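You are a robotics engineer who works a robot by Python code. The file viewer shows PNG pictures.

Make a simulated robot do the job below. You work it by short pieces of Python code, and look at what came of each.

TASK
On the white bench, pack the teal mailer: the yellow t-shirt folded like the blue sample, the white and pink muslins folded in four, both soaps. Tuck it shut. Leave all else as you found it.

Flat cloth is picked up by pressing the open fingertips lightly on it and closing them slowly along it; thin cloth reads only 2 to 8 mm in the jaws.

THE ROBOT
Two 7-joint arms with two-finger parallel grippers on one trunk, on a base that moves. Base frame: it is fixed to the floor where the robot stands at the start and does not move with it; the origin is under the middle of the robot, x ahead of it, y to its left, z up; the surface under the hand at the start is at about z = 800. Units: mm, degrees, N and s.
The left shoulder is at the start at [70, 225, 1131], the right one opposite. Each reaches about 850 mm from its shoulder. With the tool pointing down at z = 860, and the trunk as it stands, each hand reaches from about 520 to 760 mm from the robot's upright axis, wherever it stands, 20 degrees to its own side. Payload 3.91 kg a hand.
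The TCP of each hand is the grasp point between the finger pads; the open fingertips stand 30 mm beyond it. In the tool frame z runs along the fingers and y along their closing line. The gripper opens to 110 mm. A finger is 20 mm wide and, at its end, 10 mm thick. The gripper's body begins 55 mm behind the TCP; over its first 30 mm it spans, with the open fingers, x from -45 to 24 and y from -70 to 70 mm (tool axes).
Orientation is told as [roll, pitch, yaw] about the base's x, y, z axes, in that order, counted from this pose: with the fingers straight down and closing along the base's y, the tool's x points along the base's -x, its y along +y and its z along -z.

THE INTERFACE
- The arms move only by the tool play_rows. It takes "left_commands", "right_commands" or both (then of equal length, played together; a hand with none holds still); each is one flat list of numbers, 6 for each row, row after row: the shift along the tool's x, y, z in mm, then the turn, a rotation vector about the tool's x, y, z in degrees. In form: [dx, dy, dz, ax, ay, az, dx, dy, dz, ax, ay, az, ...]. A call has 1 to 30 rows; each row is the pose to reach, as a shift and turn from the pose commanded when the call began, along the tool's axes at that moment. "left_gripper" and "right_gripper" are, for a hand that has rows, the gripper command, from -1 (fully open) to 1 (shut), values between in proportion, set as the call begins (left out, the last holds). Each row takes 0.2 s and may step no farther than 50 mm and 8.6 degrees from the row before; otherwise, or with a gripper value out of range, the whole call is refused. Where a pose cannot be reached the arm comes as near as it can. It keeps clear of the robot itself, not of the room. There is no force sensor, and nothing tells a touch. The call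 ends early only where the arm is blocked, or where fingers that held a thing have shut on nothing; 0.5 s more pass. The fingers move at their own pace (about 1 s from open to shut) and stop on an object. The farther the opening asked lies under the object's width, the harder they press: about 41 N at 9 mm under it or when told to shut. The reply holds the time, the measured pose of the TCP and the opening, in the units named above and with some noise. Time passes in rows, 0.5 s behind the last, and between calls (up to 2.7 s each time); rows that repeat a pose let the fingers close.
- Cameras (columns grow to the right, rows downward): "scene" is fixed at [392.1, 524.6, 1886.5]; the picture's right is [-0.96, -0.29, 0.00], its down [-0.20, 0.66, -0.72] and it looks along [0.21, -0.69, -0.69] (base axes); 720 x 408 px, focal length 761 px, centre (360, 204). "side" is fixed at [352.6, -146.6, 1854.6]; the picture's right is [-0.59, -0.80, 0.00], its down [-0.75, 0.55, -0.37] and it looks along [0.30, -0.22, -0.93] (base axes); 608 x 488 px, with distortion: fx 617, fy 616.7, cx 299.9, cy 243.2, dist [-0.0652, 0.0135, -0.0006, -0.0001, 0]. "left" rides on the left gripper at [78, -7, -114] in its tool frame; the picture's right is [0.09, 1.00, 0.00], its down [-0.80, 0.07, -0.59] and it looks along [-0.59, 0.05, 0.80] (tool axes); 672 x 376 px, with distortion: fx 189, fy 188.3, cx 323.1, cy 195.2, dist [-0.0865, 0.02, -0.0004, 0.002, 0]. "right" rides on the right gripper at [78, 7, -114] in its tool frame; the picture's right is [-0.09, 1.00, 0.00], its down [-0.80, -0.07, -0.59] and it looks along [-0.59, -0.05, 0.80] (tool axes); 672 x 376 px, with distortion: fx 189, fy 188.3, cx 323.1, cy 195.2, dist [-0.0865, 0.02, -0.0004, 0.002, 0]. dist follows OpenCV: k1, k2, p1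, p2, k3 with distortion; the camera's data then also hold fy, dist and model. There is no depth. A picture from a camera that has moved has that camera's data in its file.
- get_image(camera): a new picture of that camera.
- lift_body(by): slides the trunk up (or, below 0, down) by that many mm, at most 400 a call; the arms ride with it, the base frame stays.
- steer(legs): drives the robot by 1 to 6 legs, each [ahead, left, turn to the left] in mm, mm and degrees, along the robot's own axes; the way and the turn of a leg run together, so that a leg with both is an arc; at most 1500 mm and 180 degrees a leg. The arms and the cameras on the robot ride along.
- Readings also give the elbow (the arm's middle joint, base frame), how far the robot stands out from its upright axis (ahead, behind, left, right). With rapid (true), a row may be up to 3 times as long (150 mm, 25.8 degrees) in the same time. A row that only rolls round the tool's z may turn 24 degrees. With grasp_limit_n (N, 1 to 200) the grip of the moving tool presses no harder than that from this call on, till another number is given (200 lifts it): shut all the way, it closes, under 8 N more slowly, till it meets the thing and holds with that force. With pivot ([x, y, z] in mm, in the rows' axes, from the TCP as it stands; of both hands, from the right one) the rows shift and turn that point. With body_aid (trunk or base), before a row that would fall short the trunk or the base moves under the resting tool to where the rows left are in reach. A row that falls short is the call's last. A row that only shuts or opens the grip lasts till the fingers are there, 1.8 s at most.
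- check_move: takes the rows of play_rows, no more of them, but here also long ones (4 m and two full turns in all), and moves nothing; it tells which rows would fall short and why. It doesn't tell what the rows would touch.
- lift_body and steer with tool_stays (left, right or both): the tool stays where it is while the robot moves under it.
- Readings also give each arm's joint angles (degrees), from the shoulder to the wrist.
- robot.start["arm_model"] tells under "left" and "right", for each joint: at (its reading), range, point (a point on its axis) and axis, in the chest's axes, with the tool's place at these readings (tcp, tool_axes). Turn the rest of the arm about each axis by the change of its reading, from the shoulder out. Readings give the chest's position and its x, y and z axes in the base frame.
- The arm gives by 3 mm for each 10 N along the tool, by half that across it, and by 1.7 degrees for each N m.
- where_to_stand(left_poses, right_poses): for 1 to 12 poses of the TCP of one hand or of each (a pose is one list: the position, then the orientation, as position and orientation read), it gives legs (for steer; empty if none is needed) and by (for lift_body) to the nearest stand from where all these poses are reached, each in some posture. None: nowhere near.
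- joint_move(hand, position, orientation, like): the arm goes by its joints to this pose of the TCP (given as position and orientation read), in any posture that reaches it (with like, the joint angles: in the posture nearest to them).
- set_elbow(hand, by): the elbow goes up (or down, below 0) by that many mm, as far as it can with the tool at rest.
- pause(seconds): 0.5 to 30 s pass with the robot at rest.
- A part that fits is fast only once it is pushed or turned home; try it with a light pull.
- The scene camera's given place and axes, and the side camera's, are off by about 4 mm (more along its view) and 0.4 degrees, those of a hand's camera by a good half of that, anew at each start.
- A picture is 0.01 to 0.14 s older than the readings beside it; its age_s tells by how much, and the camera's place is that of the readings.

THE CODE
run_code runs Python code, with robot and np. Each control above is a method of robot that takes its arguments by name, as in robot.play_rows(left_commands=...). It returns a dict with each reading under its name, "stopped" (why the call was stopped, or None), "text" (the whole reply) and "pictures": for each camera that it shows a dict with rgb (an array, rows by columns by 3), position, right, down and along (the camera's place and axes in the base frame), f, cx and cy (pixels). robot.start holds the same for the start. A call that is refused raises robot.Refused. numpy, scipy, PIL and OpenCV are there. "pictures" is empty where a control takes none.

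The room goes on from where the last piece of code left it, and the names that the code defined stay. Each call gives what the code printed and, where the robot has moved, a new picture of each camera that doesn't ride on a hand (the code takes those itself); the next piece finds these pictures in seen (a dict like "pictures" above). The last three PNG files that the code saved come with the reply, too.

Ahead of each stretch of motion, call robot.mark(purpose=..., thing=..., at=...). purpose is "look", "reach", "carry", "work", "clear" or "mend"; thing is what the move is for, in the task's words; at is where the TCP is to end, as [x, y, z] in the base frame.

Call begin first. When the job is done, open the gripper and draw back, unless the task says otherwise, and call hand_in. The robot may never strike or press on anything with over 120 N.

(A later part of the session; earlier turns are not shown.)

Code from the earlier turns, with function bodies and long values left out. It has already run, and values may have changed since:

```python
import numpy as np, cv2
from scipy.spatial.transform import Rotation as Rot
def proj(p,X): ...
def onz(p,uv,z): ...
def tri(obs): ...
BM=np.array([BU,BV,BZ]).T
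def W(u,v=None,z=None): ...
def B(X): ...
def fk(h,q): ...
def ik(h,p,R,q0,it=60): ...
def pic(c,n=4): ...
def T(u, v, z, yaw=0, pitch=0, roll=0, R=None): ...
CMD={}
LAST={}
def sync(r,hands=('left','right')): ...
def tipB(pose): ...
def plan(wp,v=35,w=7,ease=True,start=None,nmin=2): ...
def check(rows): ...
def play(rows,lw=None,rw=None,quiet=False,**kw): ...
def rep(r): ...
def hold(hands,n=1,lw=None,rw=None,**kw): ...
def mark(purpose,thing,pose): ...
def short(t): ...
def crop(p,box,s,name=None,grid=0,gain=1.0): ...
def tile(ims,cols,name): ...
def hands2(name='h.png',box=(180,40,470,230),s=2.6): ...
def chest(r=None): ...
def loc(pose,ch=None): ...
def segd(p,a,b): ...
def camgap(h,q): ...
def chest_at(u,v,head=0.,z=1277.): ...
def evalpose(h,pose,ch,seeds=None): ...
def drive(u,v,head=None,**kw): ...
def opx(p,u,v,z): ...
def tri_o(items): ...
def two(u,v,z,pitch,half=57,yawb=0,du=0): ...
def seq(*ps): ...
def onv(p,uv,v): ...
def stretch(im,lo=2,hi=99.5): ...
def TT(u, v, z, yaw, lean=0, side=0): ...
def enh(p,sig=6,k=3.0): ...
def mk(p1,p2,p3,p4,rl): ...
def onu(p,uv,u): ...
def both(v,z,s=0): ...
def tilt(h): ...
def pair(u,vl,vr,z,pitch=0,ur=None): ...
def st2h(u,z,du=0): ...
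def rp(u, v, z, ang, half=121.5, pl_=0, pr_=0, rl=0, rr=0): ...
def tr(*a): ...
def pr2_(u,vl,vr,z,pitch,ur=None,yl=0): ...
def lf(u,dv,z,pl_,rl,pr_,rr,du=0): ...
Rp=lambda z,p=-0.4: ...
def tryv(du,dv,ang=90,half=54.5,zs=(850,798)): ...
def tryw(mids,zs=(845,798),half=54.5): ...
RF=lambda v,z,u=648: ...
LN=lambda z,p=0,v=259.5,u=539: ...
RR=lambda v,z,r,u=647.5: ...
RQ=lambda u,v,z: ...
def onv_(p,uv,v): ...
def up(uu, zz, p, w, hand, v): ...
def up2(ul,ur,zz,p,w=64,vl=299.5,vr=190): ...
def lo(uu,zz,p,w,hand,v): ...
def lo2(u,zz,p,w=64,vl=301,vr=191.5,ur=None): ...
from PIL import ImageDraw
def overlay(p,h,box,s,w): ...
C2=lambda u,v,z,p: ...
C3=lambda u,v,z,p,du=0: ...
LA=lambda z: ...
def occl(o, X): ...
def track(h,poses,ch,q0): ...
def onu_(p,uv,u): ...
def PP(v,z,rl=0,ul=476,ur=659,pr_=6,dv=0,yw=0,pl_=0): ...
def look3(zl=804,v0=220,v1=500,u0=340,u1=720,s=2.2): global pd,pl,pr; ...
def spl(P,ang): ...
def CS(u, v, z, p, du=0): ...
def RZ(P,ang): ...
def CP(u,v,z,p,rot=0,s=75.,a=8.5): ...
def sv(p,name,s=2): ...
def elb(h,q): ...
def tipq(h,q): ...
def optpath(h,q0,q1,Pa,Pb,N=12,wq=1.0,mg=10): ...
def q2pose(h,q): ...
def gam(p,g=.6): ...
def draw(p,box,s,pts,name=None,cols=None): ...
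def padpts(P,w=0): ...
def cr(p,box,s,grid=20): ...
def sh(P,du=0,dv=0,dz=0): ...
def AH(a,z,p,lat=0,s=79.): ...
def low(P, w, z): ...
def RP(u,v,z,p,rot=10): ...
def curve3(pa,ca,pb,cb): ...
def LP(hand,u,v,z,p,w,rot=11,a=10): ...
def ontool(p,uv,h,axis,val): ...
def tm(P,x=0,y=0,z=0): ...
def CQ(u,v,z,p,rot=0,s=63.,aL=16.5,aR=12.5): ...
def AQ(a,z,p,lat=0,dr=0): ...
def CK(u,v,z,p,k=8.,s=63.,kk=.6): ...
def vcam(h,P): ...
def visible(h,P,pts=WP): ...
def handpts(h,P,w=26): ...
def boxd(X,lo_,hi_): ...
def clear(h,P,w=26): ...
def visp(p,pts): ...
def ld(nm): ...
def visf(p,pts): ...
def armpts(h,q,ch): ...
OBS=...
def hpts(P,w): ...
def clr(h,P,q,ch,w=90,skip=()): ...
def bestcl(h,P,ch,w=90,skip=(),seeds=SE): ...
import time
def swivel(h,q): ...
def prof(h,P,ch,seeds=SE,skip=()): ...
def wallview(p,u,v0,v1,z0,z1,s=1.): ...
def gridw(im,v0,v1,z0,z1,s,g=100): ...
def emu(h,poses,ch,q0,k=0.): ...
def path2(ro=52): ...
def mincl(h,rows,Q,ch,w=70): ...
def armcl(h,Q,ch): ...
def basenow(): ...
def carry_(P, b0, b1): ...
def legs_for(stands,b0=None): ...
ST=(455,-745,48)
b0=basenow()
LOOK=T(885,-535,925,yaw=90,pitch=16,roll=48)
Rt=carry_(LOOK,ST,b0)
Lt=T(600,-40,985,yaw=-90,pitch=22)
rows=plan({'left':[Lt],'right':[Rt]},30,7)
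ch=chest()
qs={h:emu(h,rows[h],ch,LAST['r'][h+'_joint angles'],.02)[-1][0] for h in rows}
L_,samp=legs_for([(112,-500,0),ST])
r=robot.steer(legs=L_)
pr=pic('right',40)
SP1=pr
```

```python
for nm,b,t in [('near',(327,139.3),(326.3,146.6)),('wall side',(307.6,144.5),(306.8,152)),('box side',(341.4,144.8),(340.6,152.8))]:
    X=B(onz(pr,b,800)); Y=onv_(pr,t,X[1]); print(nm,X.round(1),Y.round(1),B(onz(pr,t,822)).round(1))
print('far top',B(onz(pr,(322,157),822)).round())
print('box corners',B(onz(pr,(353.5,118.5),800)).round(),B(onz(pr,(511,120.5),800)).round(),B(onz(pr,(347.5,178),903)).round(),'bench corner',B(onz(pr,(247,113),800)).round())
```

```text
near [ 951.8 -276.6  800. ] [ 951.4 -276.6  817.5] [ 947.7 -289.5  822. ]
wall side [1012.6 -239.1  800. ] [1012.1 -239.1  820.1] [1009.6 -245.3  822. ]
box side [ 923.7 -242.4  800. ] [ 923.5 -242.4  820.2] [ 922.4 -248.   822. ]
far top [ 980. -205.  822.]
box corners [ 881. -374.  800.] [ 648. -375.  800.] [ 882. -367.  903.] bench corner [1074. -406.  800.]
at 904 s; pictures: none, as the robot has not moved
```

```python
OBS['switch']=([1065,-325,1150],[1090,-225,1240]); OBS['hinge']=([1058,-600,930],[1090,-575,1100])
def FY(u,v,z,f,psi,side=1):
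    f=np.array(f,float); f/=np.linalg.norm(f); hh=np.array([np.cos(np.radians(psi)),np.sin(np.radians(psi)),0.]); y=hh.copy(); y[2]=-(hh@f)/f[2]; y/=np.linalg.norm(y)
    y=-y*side; x=np.cross(y,f); R=BM@np.array([x,y,f]).T
    return T(u,v,z,R=R)
P=FY(970,-248,808,(-.06,.3,-.95),32); print((BM.T@P[1]).round(2)); print((BM.T@CMD['right'][1]).round(2))
cands={}
for nm,f,psi in [('up17',(-.06,.30,-.95),32),('up24',(-.09,.40,-.91),29),('t35',(-.05,.57,-.82),12),('t42',(-.03,.67,-.74),6)]:
    G_=FY(970,-248,809,f,psi); wp=[FY(940,-560,900,(f[0]+.15,f[1]+.1,f[2]),psi*.5),FY(972,-440,860,f,psi*.8),FY(972,-300,845,f,psi),G_]
    rows=[wp[0]]+plan({'right':wp[1:]},70,12,start={'right':wp[0]})['right']
    print(nm,'tilt of closing line',round(np.degrees(np.arcsin(G_[1][2,1])),1),'hand',min((round(boxd(hpts(P,100),a,b).min()),k) for P in rows for k,(a,b) in OBS.items() if k!='bench'),'low',hpts(G_,100)[:,2].min().round())
    res=[]
    for bu in (460,540,620,700):
        for bv in (-720,-800,-880):
            for hd in (48,70,90):
                for z in (1250,1340):
                    ch=chest_at(bu,bv,hd-19.5,z); x=prof('right',G_,ch)
                    x=sorted([a for a in x if a[1]>=10],key=lambda a:-a[2])[:2]
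                    for a in x:
                        if a[2]<10: continue
                        cl,mm=armcl('right',emu('right',rows[::-1],ch,a[4],.0),ch)
                        res.append((min(cl[0],mm*2),cl,mm,bu,bv,hd,z,a[0],a[2]))
    res.sort(reverse=True)
    for r_ in res[:5]: print('   ',r_)
```

```text
[[ 0.54 -0.84 -0.06]
 [-0.8  -0.53  0.3 ]
 [-0.28 -0.11 -0.95]]
[[ 0.01 -0.96  0.27]
 [-0.67  0.2   0.72]
 [-0.74 -0.18 -0.64]]
up17 tilt of closing line -6.5 hand (6, 'lid') low 828.0
    (11, (11, 'wall'), 7, 700, -880, 70, 1250, -4, 26)
    (10, (10, 'hinge'), 8, 620, -800, 70, 1340, 4, 27)
    (7, (7, 'hinge'), 11, 620, -720, 48, 1340, 6, 27)
    (6, (6, 'frame'), 9, 460, -800, 90, 1250, 94, 23)
    (5, (5, 'frame'), 9, 460, -800, 90, 1250, 98, 21)
up24 tilt of closing line -7.2 hand (9, 'lid') low 825.0
    (5, (5, 'hinge'), 6, 620, -720, 48, 1340, 0, 28)
    (5, (5, 'hinge'), 5, 620, -880, 70, 1340, -12, 23)
    (4, (13, 'frame'), 2, 540, -800, 70, 1250, -5, 18)
    (4, (5, 'hinge'), 2, 620, -880, 90, 1340, -2, 28)
    (4, (4, 'hinge'), 12, 700, -880, 70, 1340, -6, 28)
t35 tilt of closing line -4.9 hand (10, 'lid') low 823.0
    (10, (10, 'hinge'), 11, 540, -880, 70, 1340, -8, 17)
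    (10, (10, 'hinge'), 6, 700, -880, 90, 1340, -2, 24)
    (9, (9, 'hinge'), 14, 700, -880, 70, 1340, -5, 24)
    (9, (9, 'hinge'), 11, 700, -880, 70, 1340, -12, 25)
    (9, (9, 'hinge'), 10, 620, -880, 70, 1340, -7, 25)
t42 tilt of closing line -3.1 hand (12, 'lid') low 821.0
    (11, (11, 'hinge'), 9, 700, -880, 70, 1340, -15, 21)
    (10, (10, 'hinge'), 13, 700, -880, 70, 1340, -8, 20)
    (10, (10, 'hinge'), 6, 700, -720, 48, 1340, -14, 21)
    (9, (9, 'hinge'), 9, 700, -720, 48, 1340, -7, 20)
    (9, (9, 'hinge'), 5, 700, -800, 70, 1340, -4, 20)
at 904 s; pictures: none, as the robot has not moved
```

```python
def RT(u,v,z,p,ro=47): return T(u,v,z,yaw=90,pitch=p,roll=ro)
wpA=[RT(945,-485,885,12),RT(982,-400,845,6),RT(985,-320,822,4)]
wpB=[RT(985,-280,810,4),RT(985,-238,809.5,4)]
rows=plan({'right':wpA+wpB},25,5)['right']; ch=chest(); q0=np.array(LAST['r']['right_joint angles'],float)
print(check({'right':rows}))
x=prof('right',CMD['right'],ch,[q0])
for a in [(round(swivel('right',q0)),0,0,0,q0)]+x[::2]:
    Q=emu('right',rows,ch,a[4],.02); print(a[0],round(elb2:=armpts('right',a[4],ch)[4,2]),armcl('right',Q,ch),[round(swivel('right',q)) for q,e in Q[::4]],Q[-1][0].round().tolist())
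print([min((round(boxd(hpts(P,110),a,b).min()),k) for k,(a,b) in OBS.items()) for P in rows])
```

```text
every row is in reach
115 1273 ((-12, 'wing'), 17) [115, 109, 102, 94] [56.0, 5.0, -94.0, 19.0, -12.0, 12.0, 68.0]
49 1114 ((-3, 'wing'), 7) [50, 46, 38, 32] [54.0, -0.0, -62.0, 9.0, -22.0, 8.0, 35.0]
65 1143 ((-3, 'wing'), 7) [65, 57, 47, 39] [54.0, -0.0, -62.0, 9.0, -22.0, 8.0, 35.0]
78 1175 ((-3, 'wing'), 7) [77, 66, 54, 45] [54.0, -0.0, -62.0, 9.0, -22.0, 8.0, 35.0]
88 1201 ((-3, 'wing'), 7) [88, 74, 61, 52] [54.0, -0.0, -62.0, 9.0, -22.0, 8.0, 35.0]
96 1221 ((-3, 'wing'), 7) [95, 82, 69, 59] [54.0, -0.0, -63.0, 9.0, -22.0, 8.0, 36.0]
102 1236 ((-3, 'wing'), 10) [101, 90, 77, 67] [54.0, 1.0, -68.0, 12.0, -21.0, 9.0, 42.0]
106 1249 ((-3, 'wing'), 13) [106, 97, 85, 76] [54.0, 3.0, -76.0, 15.0, -18.0, 10.0, 50.0]
111 1261 ((-8, 'wing'), 16) [110, 103, 94, 85] [55.0, 4.0, -85.0, 18.0, -15.0, 11.0, 59.0]
115 1273 ((-12, 'wing'), 17) [115, 109, 102, 94] [56.0, 5.0, -94.0, 19.0, -12.0, 12.0, 68.0]
120 1286 ((-14, 'wing'), 18) [120, 116, 111, 104] [57.0, 5.0, -103.0, 20.0, -8.0, 13.0, 76.0]
127 1303 ((-16, 'wing'), 9) [126, 124, 120, 112] [58.0, 5.0, -111.0, 21.0, -4.0, 14.0, 84.0]
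[(91, 'wing'), (79, 'wing'), (68, 'wing'), (48, 'wing'), (31, 'wing'), (22, 'wing'), (15, 'wing'), (15, 'wing2'), (15, 'wing2'), (18, 'wing2'), (20, 'wing2'), (20, 'lid'), (20, 'lid'), (20, 'bench'), (20, 'bench'), (20, 'bench')]
at 904 s; pictures: scene, side
```

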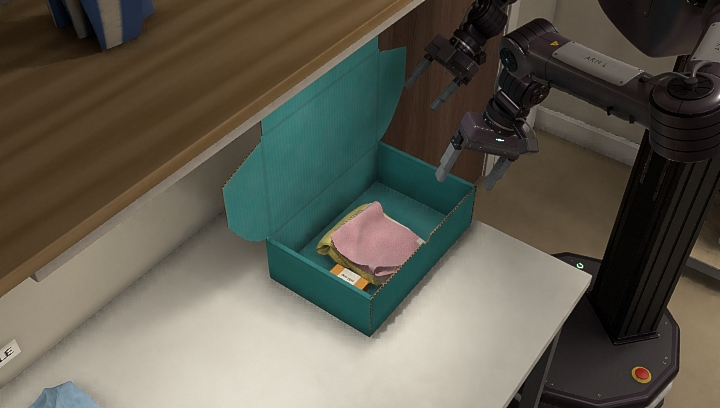

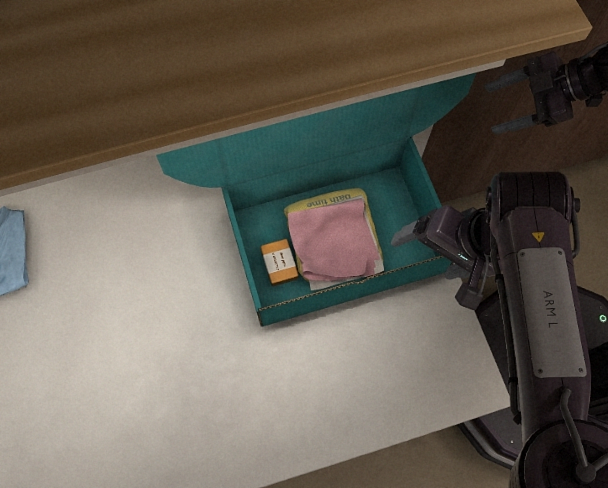

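```python
b0=basenow(); res=[]; t0=time.time()
def pathR(p,ro): return [RT(945,-490,880,12,ro),RT(980,-410,845,(p+8)/2+1,ro),RT(985,-330,822,p+1,ro),RT(985,-280,810,p,ro),RT(985,-238,809.5,p,ro)]
for ro in (48,53):
  for p in (-2,2):
    rows=plan({'right':pathR(p,ro)},50,9)['right']
    hc=min((round(boxd(hpts(P,110),a,b).min()),k) for P in rows for k,(a,b) in OBS.items())
    for du,dv,dh in [(0,0,0),(50,0,0),(50,-40,10),(0,0,15)]:
      for z in (1343,1270,1200):
        ch=chest_at(b0[0]+du,b0[1]+dv,b0[2]+dh-19.5,z); qq,e=ik('right',*loc(CMD['right'],ch),q0)
        if e>1: continue
        x=prof('right',CMD['right'],ch,[qq])
        for a in [(round(swivel('right',qq)),0,0,0,qq)]+[x[len(x)//4]]:
            cl,mm=armcl('right',[(a[4],0)]+emu('right',rows,ch,a[4],.02),ch); res.append((min(cl[0],2*mm),cl,mm,hc,ro,p,(du,dv,dh),z,a[0],a[3]==0))
res.sort(reverse=True); print(time.time()-t0)
for r_ in res[:25]: print(r_)
```

```text
1.9142556190490723
(19, (19, 'hinge'), 16, (7, 'bench'), 53, 2, (50, 0, 0), 1343, 74, False)
(18, (18, 'hinge'), 15, (7, 'bench'), 53, 2, (0, 0, 15), 1343, 136, False)
(15, (15, 'hinge'), 16, (7, 'bench'), 53, 2, (50, -40, 10), 1343, 83, False)
(14, (14, 'hinge'), 16, (16, 'wing2'), 48, 2, (50, 0, 0), 1343, 74, False)
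(14, (14, 'hinge'), 15, (16, 'wing2'), 48, 2, (0, 0, 15), 1343, 136, False)
(12, (12, 'hinge'), 9, (7, 'bench'), 53, 2, (0, 0, 0), 1270, 91, False)
(11, (11, 'hinge'), 16, (16, 'wing2'), 48, 2, (50, -40, 10), 1343, 83, False)
(8, (8, 'wing'), 9, (16, 'wing2'), 48, 2, (0, 0, 0), 1270, 109, True)
(8, (8, 'hinge'), 9, (16, 'wing2'), 48, 2, (0, 0, 0), 1270, 91, False)
(8, (8, 'hinge'), 5, (7, 'bench'), 53, 2, (50, 0, 0), 1270, 82, False)
(7, (7, 'wing'), 16, (16, 'wing2'), 48, 2, (0, 0, 15), 1343, 143, True)
(7, (7, 'hinge'), 17, (16, 'wing2'), 48, 2, (50, 0, 0), 1343, 113, True)
(6, (7, 'hinge'), 3, (16, 'wing2'), 48, 2, (0, 0, 15), 1270, 133, True)
(6, (7, 'hinge'), 3, (16, 'wing2'), 48, 2, (0, 0, 15), 1270, 133, False)
(6, (6, 'wing'), 17, (7, 'bench'), 53, 2, (50, 0, 0), 1343, 113, True)
(6, (6, 'wing'), 9, (7, 'bench'), 53, 2, (0, 0, 0), 1270, 109, True)
(5, (5, 'wing'), 16, (7, 'bench'), 53, 2, (0, 0, 15), 1343, 143, True)
(5, (5, 'hinge'), 4, (7, 'bench'), 53, 2, (50, -40, 10), 1270, 94, False)
(5, (5, 'hinge'), 3, (7, 'bench'), 53, 2, (0, 0, 15), 1270, 133, True)
(5, (5, 'hinge'), 3, (7, 'bench'), 53, 2, (0, 0, 15), 1270, 133, False)
(3, (3, 'hinge'), 5, (16, 'wing2'), 48, 2, (50, 0, 0), 1270, 82, False)
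(2, (2, 'wing'), 7, (7, 'bench'), 53, 2, (0, 0, 0), 1343, 84, False)
(2, (2, 'hinge'), 15, (7, 'bench'), 53, -2, (0, 0, 15), 1343, 136, False)
(1, (1, 'hinge'), 5, (16, 'wing2'), 48, 2, (50, 0, 0), 1270, 108, True)
(0, (0, 'hinge'), 16, (7, 'bench'), 53, -2, (50, 0, 0), 1343, 74, False)
at 904 s; pictures: none, as the robot has not moved
```

```python
pd=pic('side',8); ch=chest()
A=armpts('left',np.array(LAST['r']['left_joint angles']),ch)
im=cr(gam(pd,.6),(380,150,608,488),3,50); d=ImageDraw.Draw(im)
for a in A[5:]:
    uv=proj(pd,W(a[:3])); dist=(W(a[:3])-pd['position'])@np.array(pd['along']); rr=a[3]*617/dist*3; x=(uv[0]-380)*3; y=(uv[1]-150)*3; d.ellipse([x-rr,y-rr,x+rr,y+rr],outline=(0,255,0))
im.save('a.png')
for uv in [(84,230),(101,230),(60,335),(77,330)]: print('hinge',[onv_(SP1,uv,v).round().tolist() for v in (-580,-592)])
for uv in [(138,5),(152,5),(208,5)]: print('frame',[onv_(SP1,uv,v).round().tolist() for v in (-590,-575,-525)])
```

```text
hinge [[1096.0, -580.0, 1007.0], [1065.0, -592.0, 1002.0]]
hinge [[1069.0, -580.0, 1003.0], [1042.0, -592.0, 998.0]]
hinge [[1094.0, -580.0, 1101.0], [1063.0, -592.0, 1085.0]]
hinge [[1074.0, -580.0, 1092.0], [1046.0, -592.0, 1077.0]]
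frame [[1059.0, -590.0, 792.0], [1096.0, -575.0, 765.0], [1218.0, -525.0, 674.0]]
frame [[1040.0, -590.0, 796.0], [1073.0, -575.0, 770.0], [1184.0, -525.0, 681.0]]
frame [[971.0, -590.0, 812.0], [993.0, -575.0, 788.0], [1067.0, -525.0, 708.0]]
at 904 s; pictures: a.png
```

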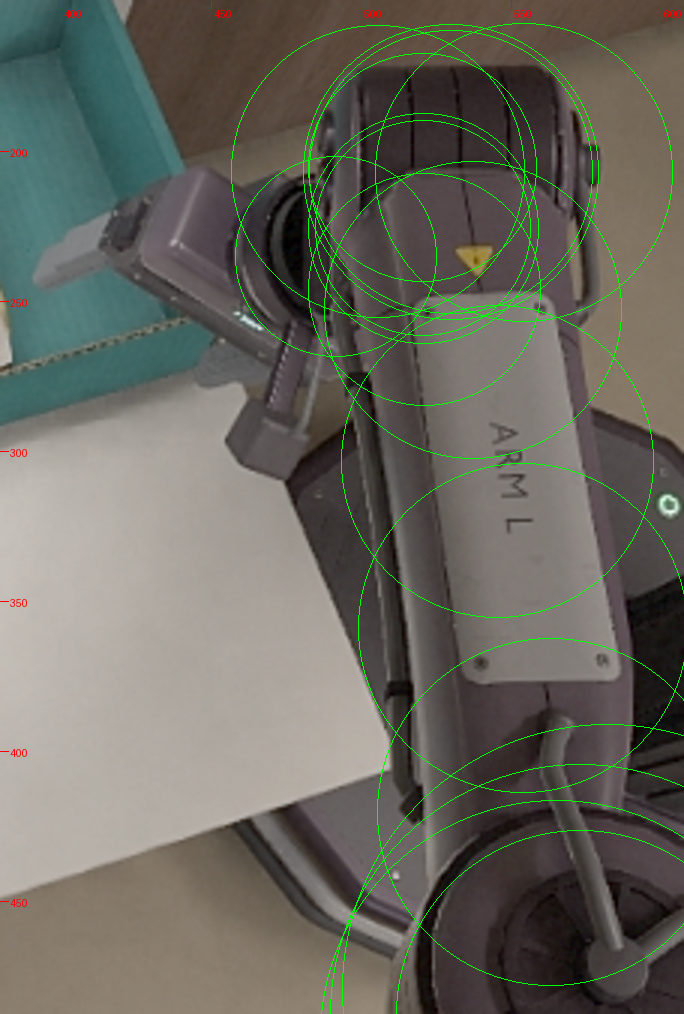

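```python
def armpts(h,q,ch):
    t,Rr,pts,axs=fk(h,q); c_,Rc_=ch; Pw=B(c_+pts@Rc_.T); Aw=B(axs@Rc_.T); out=[]
    def seg(a,b,r,n=5):
        for s in np.linspace(0,1,n): out.append(np.r_[a*(1-s)+b*s,r])
    seg(Pw[1],Pw[3],55); seg(Pw[3]-25*Aw[3],Pw[3]+25*Aw[3],64,3); seg(Pw[3],Pw[4],43,9); seg(Pw[4]-10*Aw[4],Pw[4]+10*Aw[4],50,3); seg(Pw[5]-12*Aw[5],Pw[5]+12*Aw[5],45,3); seg(Pw[5],Pw[6],42,2)
    return np.array(out)
OBS['hinge']=([1061,-592,995],[1090,-572,1105])
res=[]
for ro in (48,51):
  for p in (-2,0,2,4):
    rows=plan({'right':pathR(p,ro)},50,9)['right']
    hc=min((round(boxd(hpts(P,110),a,b).min()),k) for P in rows for k,(a,b) in OBS.items())
    for du,dv,dh in [(0,0,0),(40,0,0)]:
      for z in (1343,1305,1270):
        ch=chest_at(b0[0]+du,b0[1]+dv,b0[2]+dh-19.5,z); qq,e=ik('right',*loc(CMD['right'],ch),q0)
        if e>1: continue
        x=prof('right',CMD['right'],ch,[qq])
        for a in [(round(swivel('right',qq)),0,0,0,qq)]+[x[len(x)//4],x[len(x)//2]]:
            Q=emu('right',rows,ch,a[4],.02); cl,mm=armcl('right',[(a[4],0)]+Q,ch); res.append((min(cl[0],2*mm),cl,mm,hc,ro,p,du,z,a[0],a[3]==0,round(Q[-1][0][3])))
res.sort(reverse=True)
for r_ in res[:12]: print(r_)
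print()
for r_ in [r_ for r_ in res if r_[6]==0][:10]: print(r_)
```

```text
(30, (30, 'hinge'), 17, (13, 'bench'), 51, 2, 40, 1343, 77, False, 32)
(28, (29, 'hinge'), 14, (13, 'bench'), 51, 2, 0, 1305, 88, False, 34)
(28, (28, 'hinge'), 17, (16, 'wing2'), 48, 2, 40, 1343, 77, False, 32)
(28, (28, 'hinge'), 17, (13, 'bench'), 51, 2, 40, 1343, 98, False, 34)
(28, (28, 'hinge'), 14, (16, 'wing2'), 48, 2, 0, 1305, 104, False, 35)
(27, (27, 'wing2'), 17, (14, 'wing2'), 48, 4, 40, 1343, 77, False, 35)
(27, (27, 'wing2'), 14, (14, 'wing2'), 48, 4, 0, 1305, 88, False, 36)
(27, (27, 'hinge'), 17, (16, 'wing2'), 48, 2, 40, 1343, 98, False, 33)
(26, (26, 'wing'), 17, (12, 'bench'), 51, 4, 40, 1343, 77, False, 35)
(26, (26, 'wing'), 14, (13, 'bench'), 51, 2, 0, 1305, 104, False, 36)
(26, (26, 'wing'), 14, (12, 'bench'), 51, 4, 0, 1305, 88, False, 37)
(26, (26, 'hinge'), 14, (16, 'wing2'), 48, 2, 0, 1305, 88, False, 33)

(28, (29, 'hinge'), 14, (13, 'bench'), 51, 2, 0, 1305, 88, False, 34)
(28, (28, 'hinge'), 14, (16, 'wing2'), 48, 2, 0, 1305, 104, False, 35)
(27, (27, 'wing2'), 14, (14, 'wing2'), 48, 4, 0, 1305, 88, False, 36)
(26, (26, 'wing'), 14, (13, 'bench'), 51, 2, 0, 1305, 104, False, 36)
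(26, (26, 'wing'), 14, (12, 'bench'), 51, 4, 0, 1305, 88, False, 37)
(26, (26, 'hinge'), 14, (16, 'wing2'), 48, 2, 0, 1305, 88, False, 33)
(25, (25, 'hinge'), 14, (18, 'wing2'), 48, 0, 0, 1305, 112, True, 35)
(24, (24, 'wing'), 14, (14, 'bench'), 51, 0, 0, 1305, 112, True, 36)
(22, (22, 'hinge'), 14, (14, 'bench'), 51, 0, 0, 1305, 104, False, 33)
(21, (21, 'wing'), 14, (14, 'wing2'), 48, 4, 0, 1305, 104, False, 38)
at 904 s; pictures: none, as the robot has not moved
```

```python
mark('reach','second soap',RT(975,-240,809.5,0,48))
r=robot.lift_body(by=-38); sync(r); print(r['stopped']); 
wp=pathR(0.5,48)[:3]
rows=plan({'right':wp},25,5); ch=chest(); Q=emu('right',rows['right'],ch,LAST['r']['right_joint angles'],.02)
print(armcl('right',Q,ch),check(rows),Q[-1][0].round())
n=len(rows['right']); k=n//2+1
play({'right':rows['right'][:k]},rw=110,grasp_limit_n=200)
q=np.array(LAST['r']['right_joint angles']); ch=chest(); print(Q[k-1][0].round(),armcl('right',emu('right',rows['right'][k:],ch,q,.02),ch))
pr=pic('right',12); SP2=pr; sv(gam(pr,.7),'a.png',2.6)
```

```text
None
((25, 'hinge'), 22) every row is in reach [ 58.  37. -94.  67. -11.  -0.  70.]
t 907.0 base [182.1, -851.3, 29.2] chest z 1305.5
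  left tip [ 640.6 -292.4  946.7] err [ 0.2  0.6 -0.8] ang 0.0 w 89.4 q [82, 49, -98, 120, -72, -32, 68] el [ 313. -241. 1274.]
  right tip [ 977.2 -426.   851.3] err [ 0.5  1.  -0.7] ang 0.2 w 110.0 q [60, 57, -102, 94, -4, -12, 71] el [ 953. -881. 1214.]
[ 58.  57. -99.  93.  -5. -11.  69.] ((25, 'hinge'), 46)
at 907 s; pictures: scene, side, a.png
```

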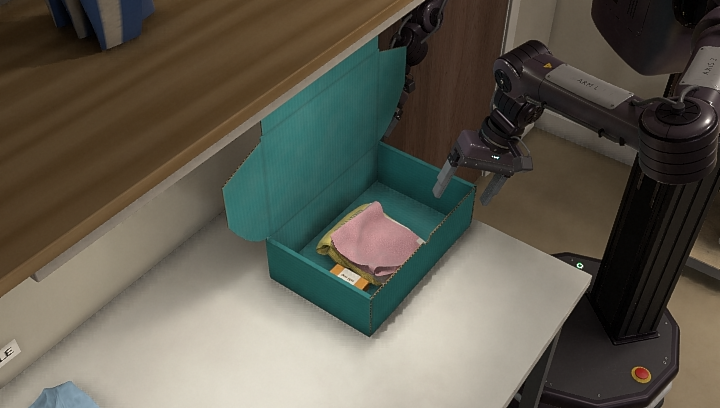

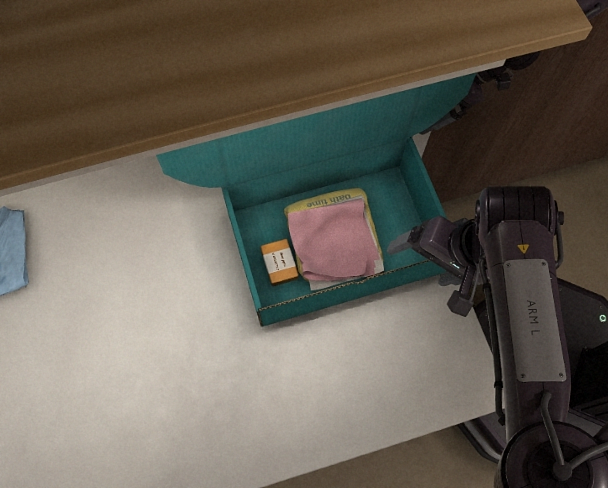

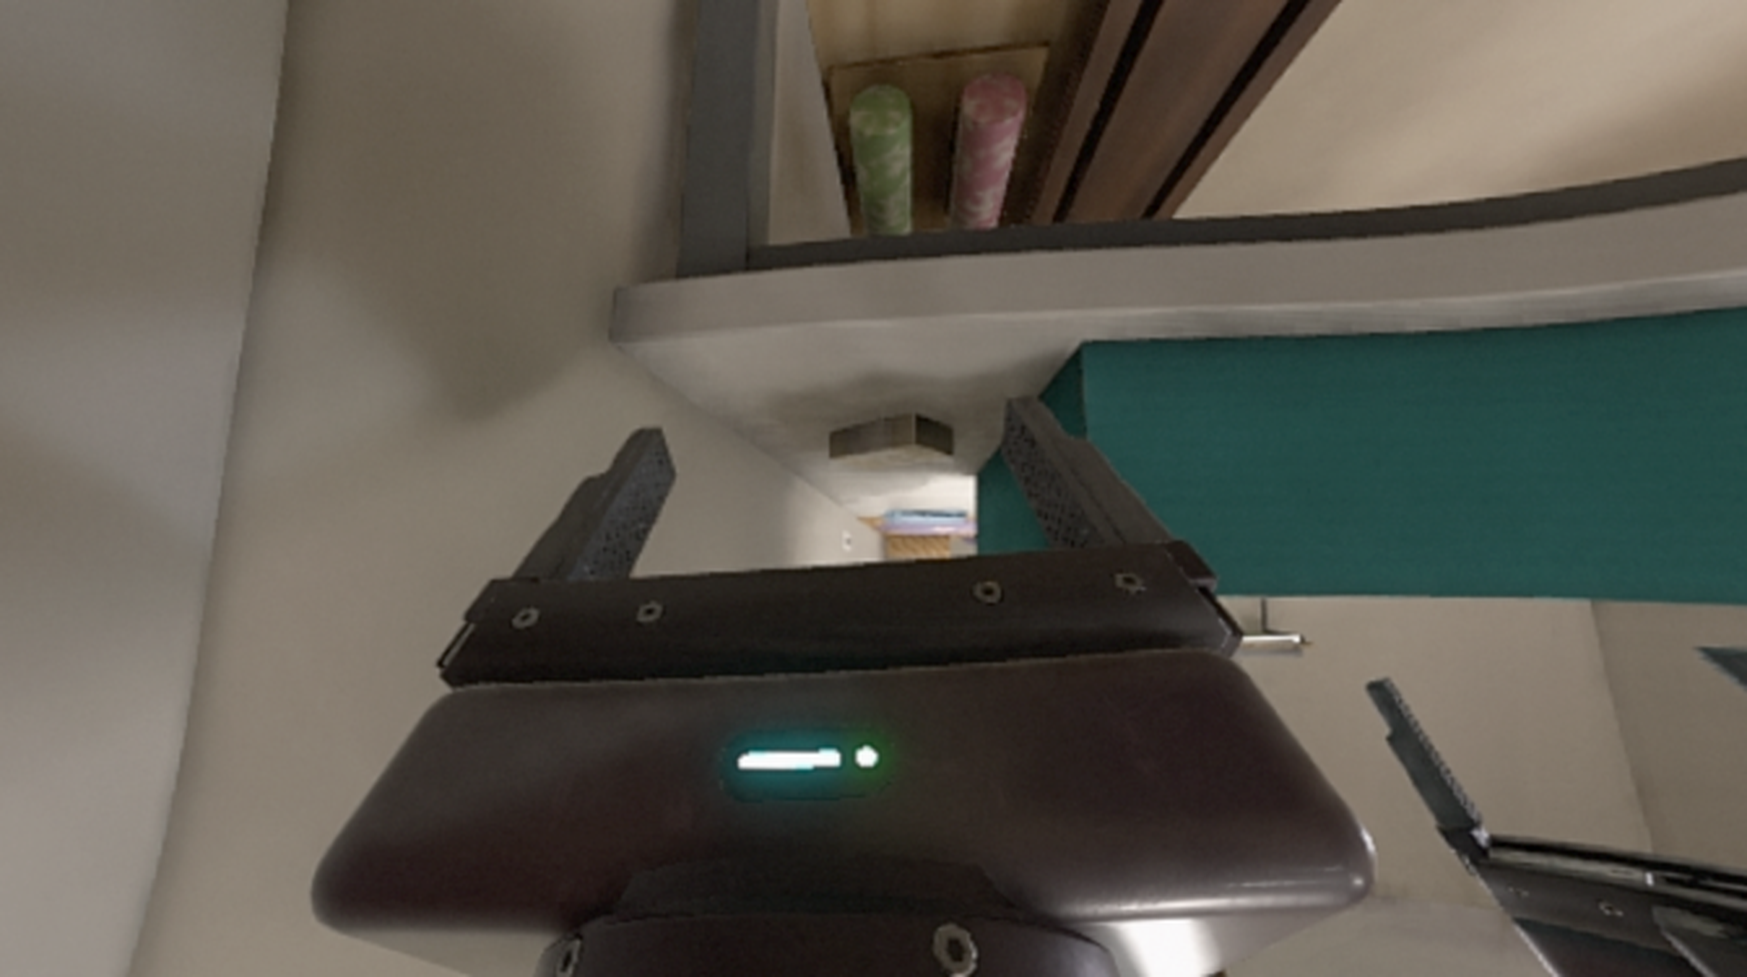

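```python
pr=pic('right',40); SP2=pr
cr(gam(pr,.6),(310,148,375,188),26,5).save('a.png')
```

```text
at 907 s; pictures: a.png
```

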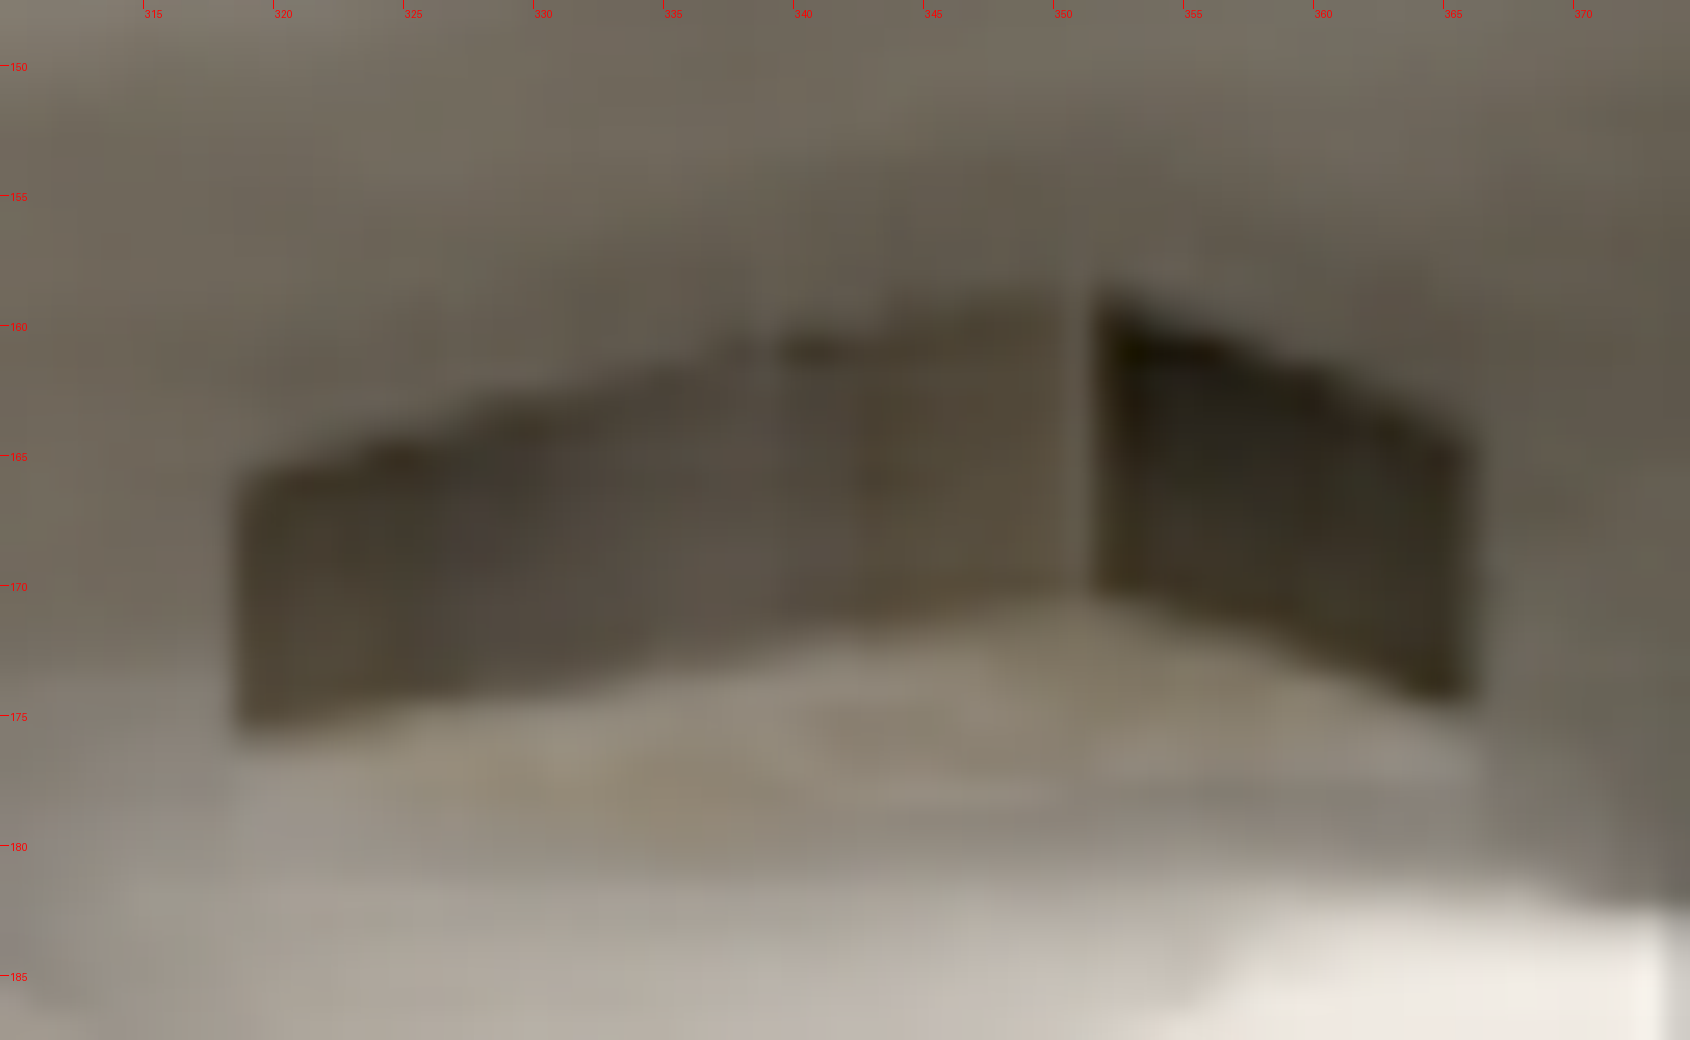

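```python
for nm,a,b in [('A bot',(327,139.3),(351.3,158.4)),('A top',(326.3,146.6),(351,170.6)),('B bot',(307.6,144.5),(318.5,165.8)),('B top',(306.8,152),(318.4,176.1)),('D bot',(341.4,144.8),(366.4,164.4)),('D top',(340.6,152.8),(366.3,175))]:
    X,e=tri([(SP1,a),(SP2,b)]); print(nm,B(X).round(1),e)
X,e=tri([(SP1,(353.5,118.5)),(SP2,(416.5,131.5))]); print('box corner',B(X).round(1),e)
print('bench edge',[onv_(SP2,uv,-401).round(1) for uv in [(238,131),(340,122),(450,119)]])
```

```text
A bot [ 949.  -285.6  802.6] [0.8, 0.8]
A top [ 949.2 -284.8  821. ] [0.6, 0.6]
B bot [1008.1 -250.   803.5] [0.4, 0.4]
B top [1008.6 -247.4  822.2] [0.5, 0.5]
D bot [ 922.1 -250.4  803.1] [0.2, 0.2]
D top [ 922.5 -247.3  821.7] [0.1, 0.1]
box corner [ 879.9 -382.   803.1] [0.6, 0.6]
bench edge [array([1074. , -401. ,  798.6]), array([ 960.3, -401. ,  797.1]), array([ 854. , -401. ,  798.9])]
at 907 s; pictures: none, as the robot has not moved
```

```python
wp=[RT(985,-335,824,1,48),RT(985,-285,810.5,.5,48),RT(985,-240,809.5,.5,48)]
rows=plan({'right':wp},[24,18,9],5); ch=chest(); Q=emu('right',rows['right'],ch,LAST['r']['right_joint angles'],.02)
t=check(rows); print(armcl('right',Q,ch),t,Q[-1][0].round(),hpts(wp[-1],110)[:,2].min())
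if 'every row' in t:
    play(rows)
    pr=pic('right',20); SP3=pr
    tile([cr(gam(pr,.6),(230,110,410,225),9,10)],1,'a.png')
```

```text
((23, 'hinge'), 35) every row is in reach [ 59.  15. -92.  37. -15.   9.  68.] 821.7621581033835
t 910.6 base [182.1, -851.4, 29.2] chest z 1304.6
  left tip [ 639.9 -292.1  946.8] err [-0.4  0.9 -0.7] ang 0.0 w 89.4 q [82, 49, -98, 121, -73, -32, 68] el [ 313. -241. 1273.]
  right tip [ 985.8 -239.7  808.6] err [ 0.8  0.3 -0.9] ang 0.4 w 110.0 q [61, 16, -98, 40, -12, 9, 74] el [ 888. -689. 1161.]
at 911 s; pictures: scene, side, a.png
```

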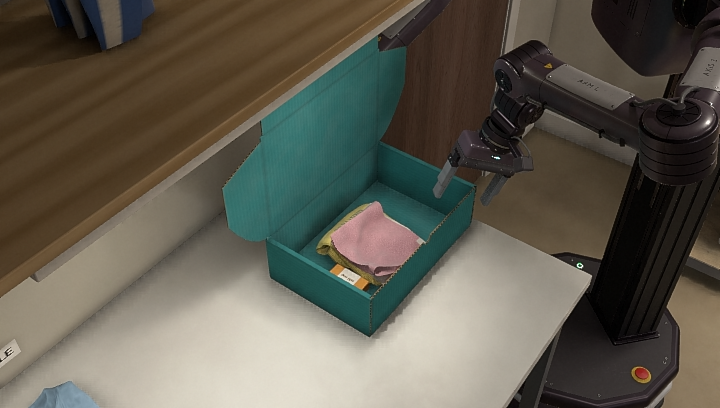

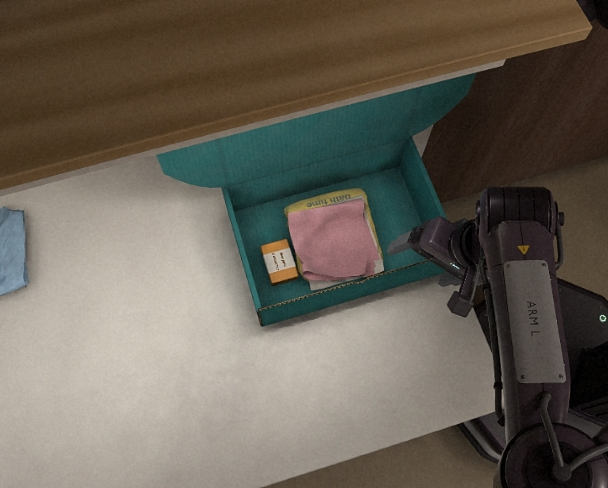

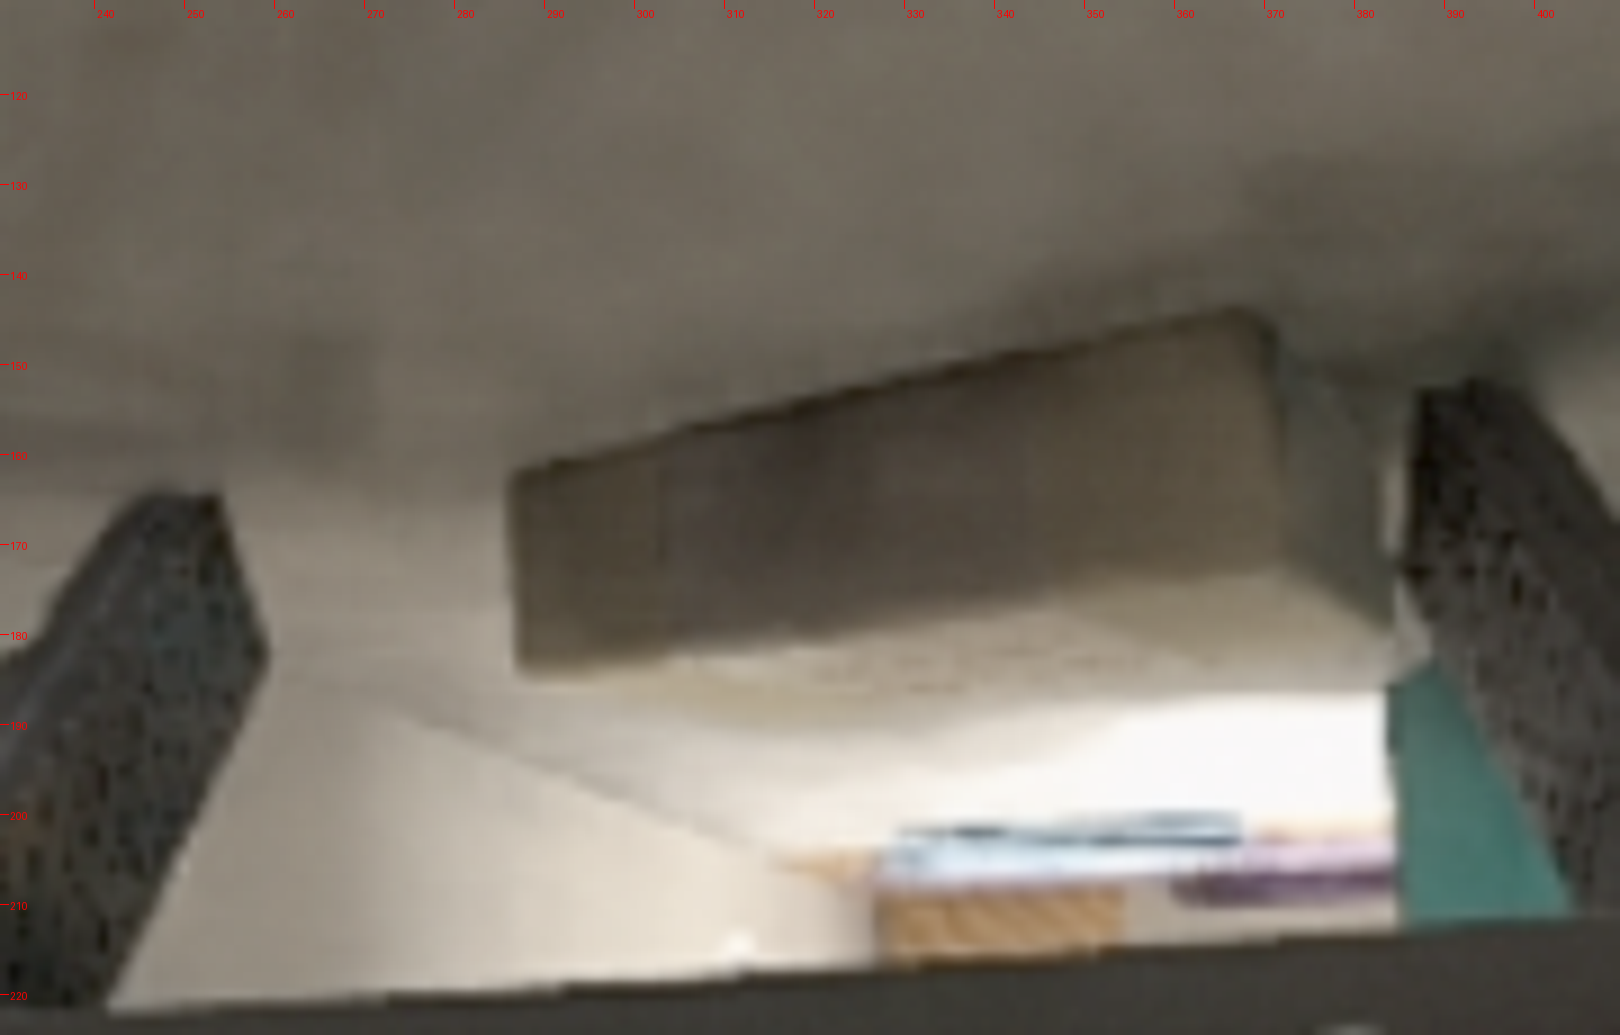

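```python
print(B(SP3['position']).round())
for z in (800,801.5,803):
    A_=B(onz(SP3,(369,143.5),z)); B_=B(onz(SP3,(286,162),z)); print(z,A_.round(1),B_.round(1),np.linalg.norm(A_-B_).round(1),np.degrees(np.arctan2(B_[1]-A_[1],B_[0]-A_[0])).round(1),onv_(SP3,(371,173),A_[1]).round(1),onv_(SP3,(287,184.5),B_[1]).round(1))
print(onv_(SP3,(384,180),-236),onv_(SP3,(384,180),-228))
```

```text
[ 973. -398.  848.]
800 [ 947.  -267.7  800. ] [1014.8 -238.6  800. ] 73.8 23.3 [ 947.6 -267.7  821.5] [1014.6 -238.6  820.3]
801.5 [ 947.8 -271.8  801.5] [1013.5 -243.6  801.5] 71.5 23.3 [ 948.4 -271.8  822.3] [1013.3 -243.6  821.1]
803 [ 948.6 -276.   803. ] [1012.2 -248.6  803. ] 69.2 23.3 [ 949.2 -276.   823.1] [1012.1 -248.6  822. ]
[ 930.75246247 -236.          821.99578601] [ 928.65552855 -228.          820.72851796]
at 911 s; pictures: none, as the robot has not moved
```

```python
wp0=[RT(984,-248,809.8,.5,48)]; wp=[RT(992,-240,809.8,1,48),RT(999,-231,809.8,2,48)]
rows={'right':plan({'right':wp0},8,5)['right']+plan({'right':wp},6,5,start={'right':wp0[0]})['right']}
ch=chest(); Q=emu('right',rows['right'],ch,LAST['r']['right_joint angles'],.0); t=check(rows)
print(armcl('right',Q,ch),t,Q[-1][0].round(),clr('right',wp[-1],Q[-1][0],ch,110))
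if 'every row' in t:
    mark('work','second soap',wp[-1])
    play(rows)
    pr=pic('right',20); SP3=pr
    tile([cr(gam(pr,.6),(230,110,410,225),9,10)],1,'a.png')
```

```text
((24, 'wing'), 28) every row is in reach [ 61.  11. -99.  30. -12.  12.  74.] (22, 'wall-hand')
t 912.9 base [182.1, -851.4, 29.2] chest z 1304.6
  left tip [ 640.  -292.2  946.8] err [-0.4  0.8 -0.7] ang 0.0 w 89.4 q [82, 49, -98, 121, -73, -32, 68] el [ 313. -241. 1273.]
  right tip [ 999.7 -230.2  809. ] err [ 0.7  0.8 -0.8] ang 0.1 w 110.0 q [61, 12, -98, 32, -12, 11, 73] el [ 875. -673. 1159.]
at 913 s; pictures: scene, side, a.png
```

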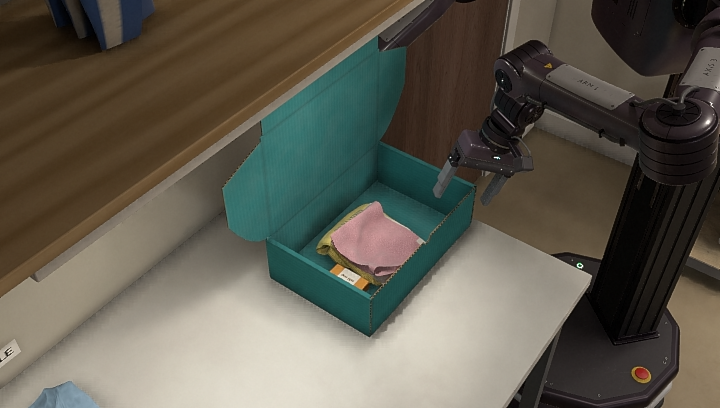

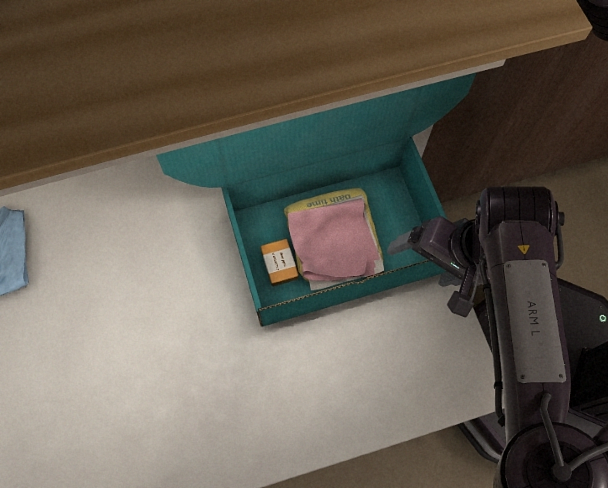

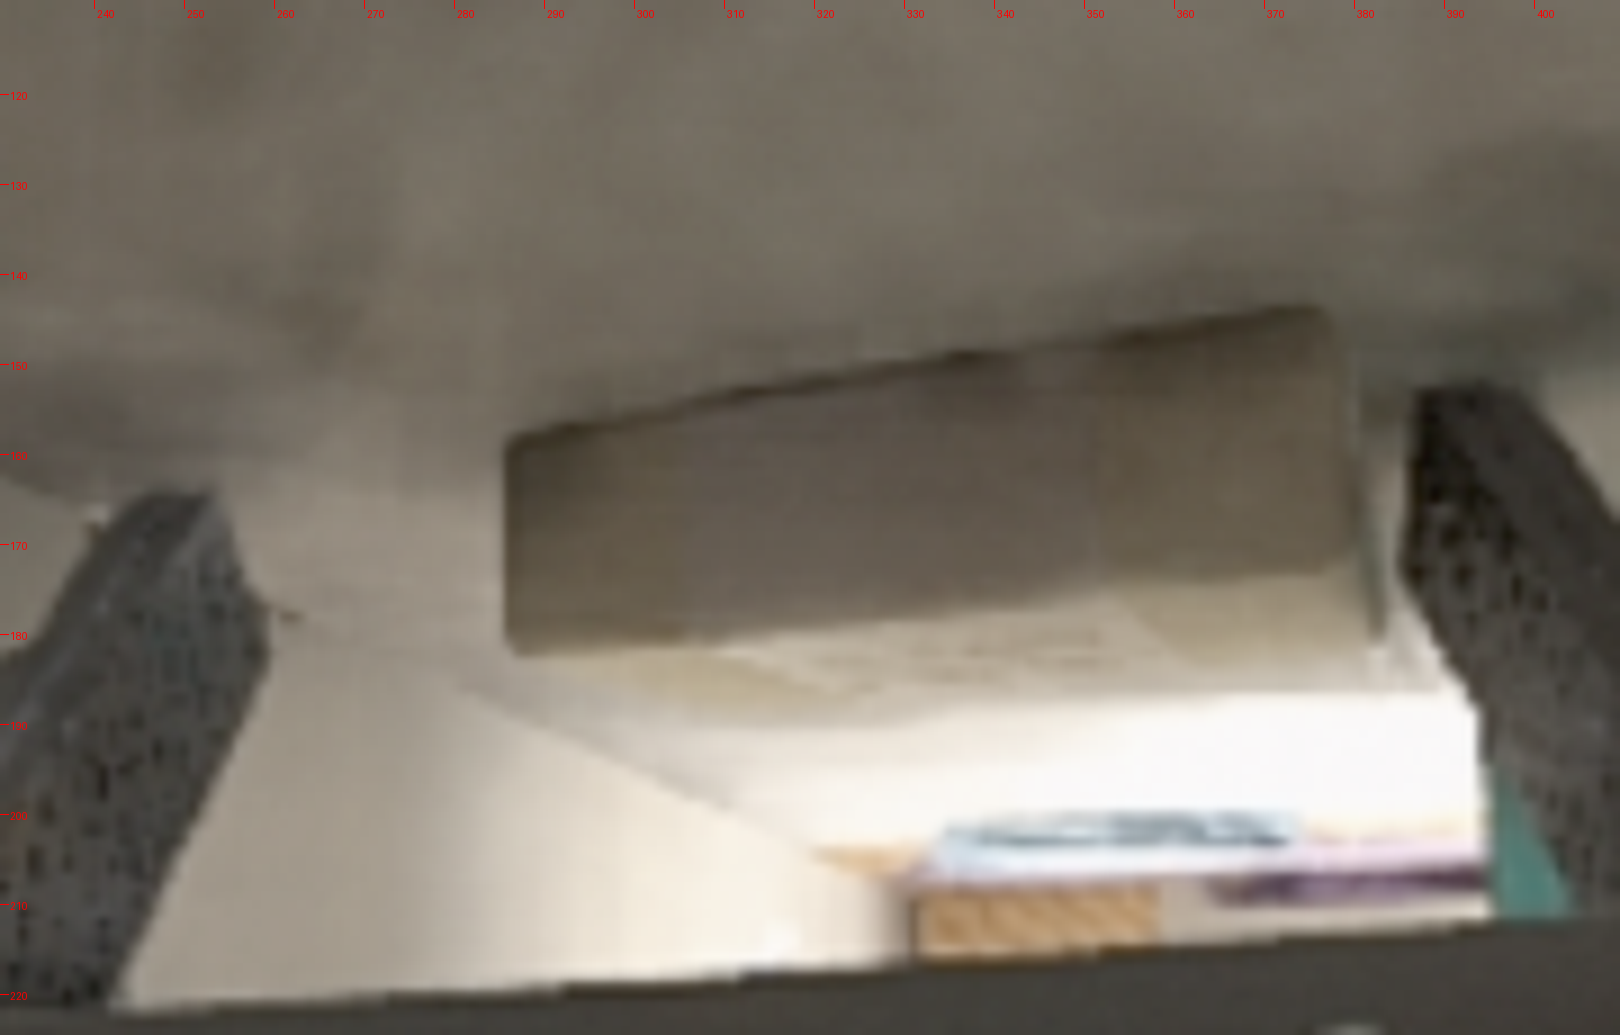

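```python
for z in (800,801):
    A_=B(onz(SP3,(377.5,143.5),z)); B_=B(onz(SP3,(285.5,158),z)); ang=np.degrees(np.arctan2(B_[1]-A_[1],B_[0]-A_[0])); cen=(A_+B_)/2+24*np.array([-np.sin(np.radians(ang)),np.cos(np.radians(ang)),0])
    print(z,A_.round(1),B_.round(1),np.linalg.norm(A_-B_).round(1),ang.round(1),cen.round(1))
ch=chest(); q=np.array(LAST['r']['right_joint angles'])
for fu,psi in [(0,0),(-.03,5),(-.04,8),(-.06,8),(-.06,11),(-.08,11)]:
    G_=FY(985,-229,810,(fu,.72,-.69),psi); Q=emu('right',[G_],ch,q); A=armpts('right',Q[0][0],ch)
    print(fu,psi,'tilt',round(np.degrees(np.arcsin(G_[1][2,1])),1),clr('right',G_,Q[0][0],ch,100),Q[0][0].round(),round(Q[0][1],1),'wall',round((1088-A[:,0]-A[:,3]).min()))
```

```text
800 [ 954.7 -257.3  800. ] [1026.7 -238.4  800. ] 74.4 14.7 [ 984.6 -224.6  800. ]
801 [ 955.4 -260.   801. ] [1025.8 -241.6  801. ] 72.8 14.7 [ 984.5 -227.6  801. ]
0 0 tilt 0.0 (21, 'wing-arm') [ 62.  11. -99.  31. -15.  13.  74.] 0.0 wall 55
-0.03 5 tilt -2.7 (22, 'wing-arm') [  63.   10. -101.   28.  -15.   17.   70.] 0.1 wall 48
-0.04 8 tilt -5.0 (22, 'wing-arm') [  63.    9. -103.   27.  -14.   18.   68.] 0.1 wall 47
-0.06 8 tilt -3.4 (22, 'wing-arm') [  63.    8. -103.   24.  -15.   21.   69.] 0.2 wall 42
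-0.06 11 tilt -6.5 (22, 'wing-arm') [  63.    8. -104.   25.  -13.   21.   66.] 0.2 wall 43
-0.08 11 tilt -4.9 (21, 'wall-hand') [  63.    6. -104.   21.  -14.   24.   67.] 0.1 wall 38
at 913 s; pictures: none, as the robot has not moved
```

```python
G2=FY(985,-226,812,(-.06,.72,-.69),8.5)
rows=plan({'right':[G2]},6,3,nmin=4); t=check(rows); print(t)
mark('reach','second soap',G2)
play(rows,rw=102,quiet=True)
hold(['right'],5,rw=0,grasp_limit_n=25)
pr=pic('right',12); p1=pr
tile([cr(gam(pr,.6),(230,110,410,225),9,10)],1,'a.png')
```

```text
every row is in reach
t 917.2 base [182.1, -851.4, 29.2] chest z 1304.6
  left tip [ 639.8 -292.1  946.7] err [-0.6  1.  -0.8] ang 0.0 w 89.4 q [82, 49, -98, 121, -73, -32, 68] el [ 313. -241. 1273.]
  right tip [ 985.1 -225.9  812. ] err [ 0.1  0.1 -0. ] ang 0.2 w 75.5 q [63, 9, -102, 26, -15, 19, 68] el [ 866. -657. 1166.]
at 917 s; pictures: scene, side, a.png
```

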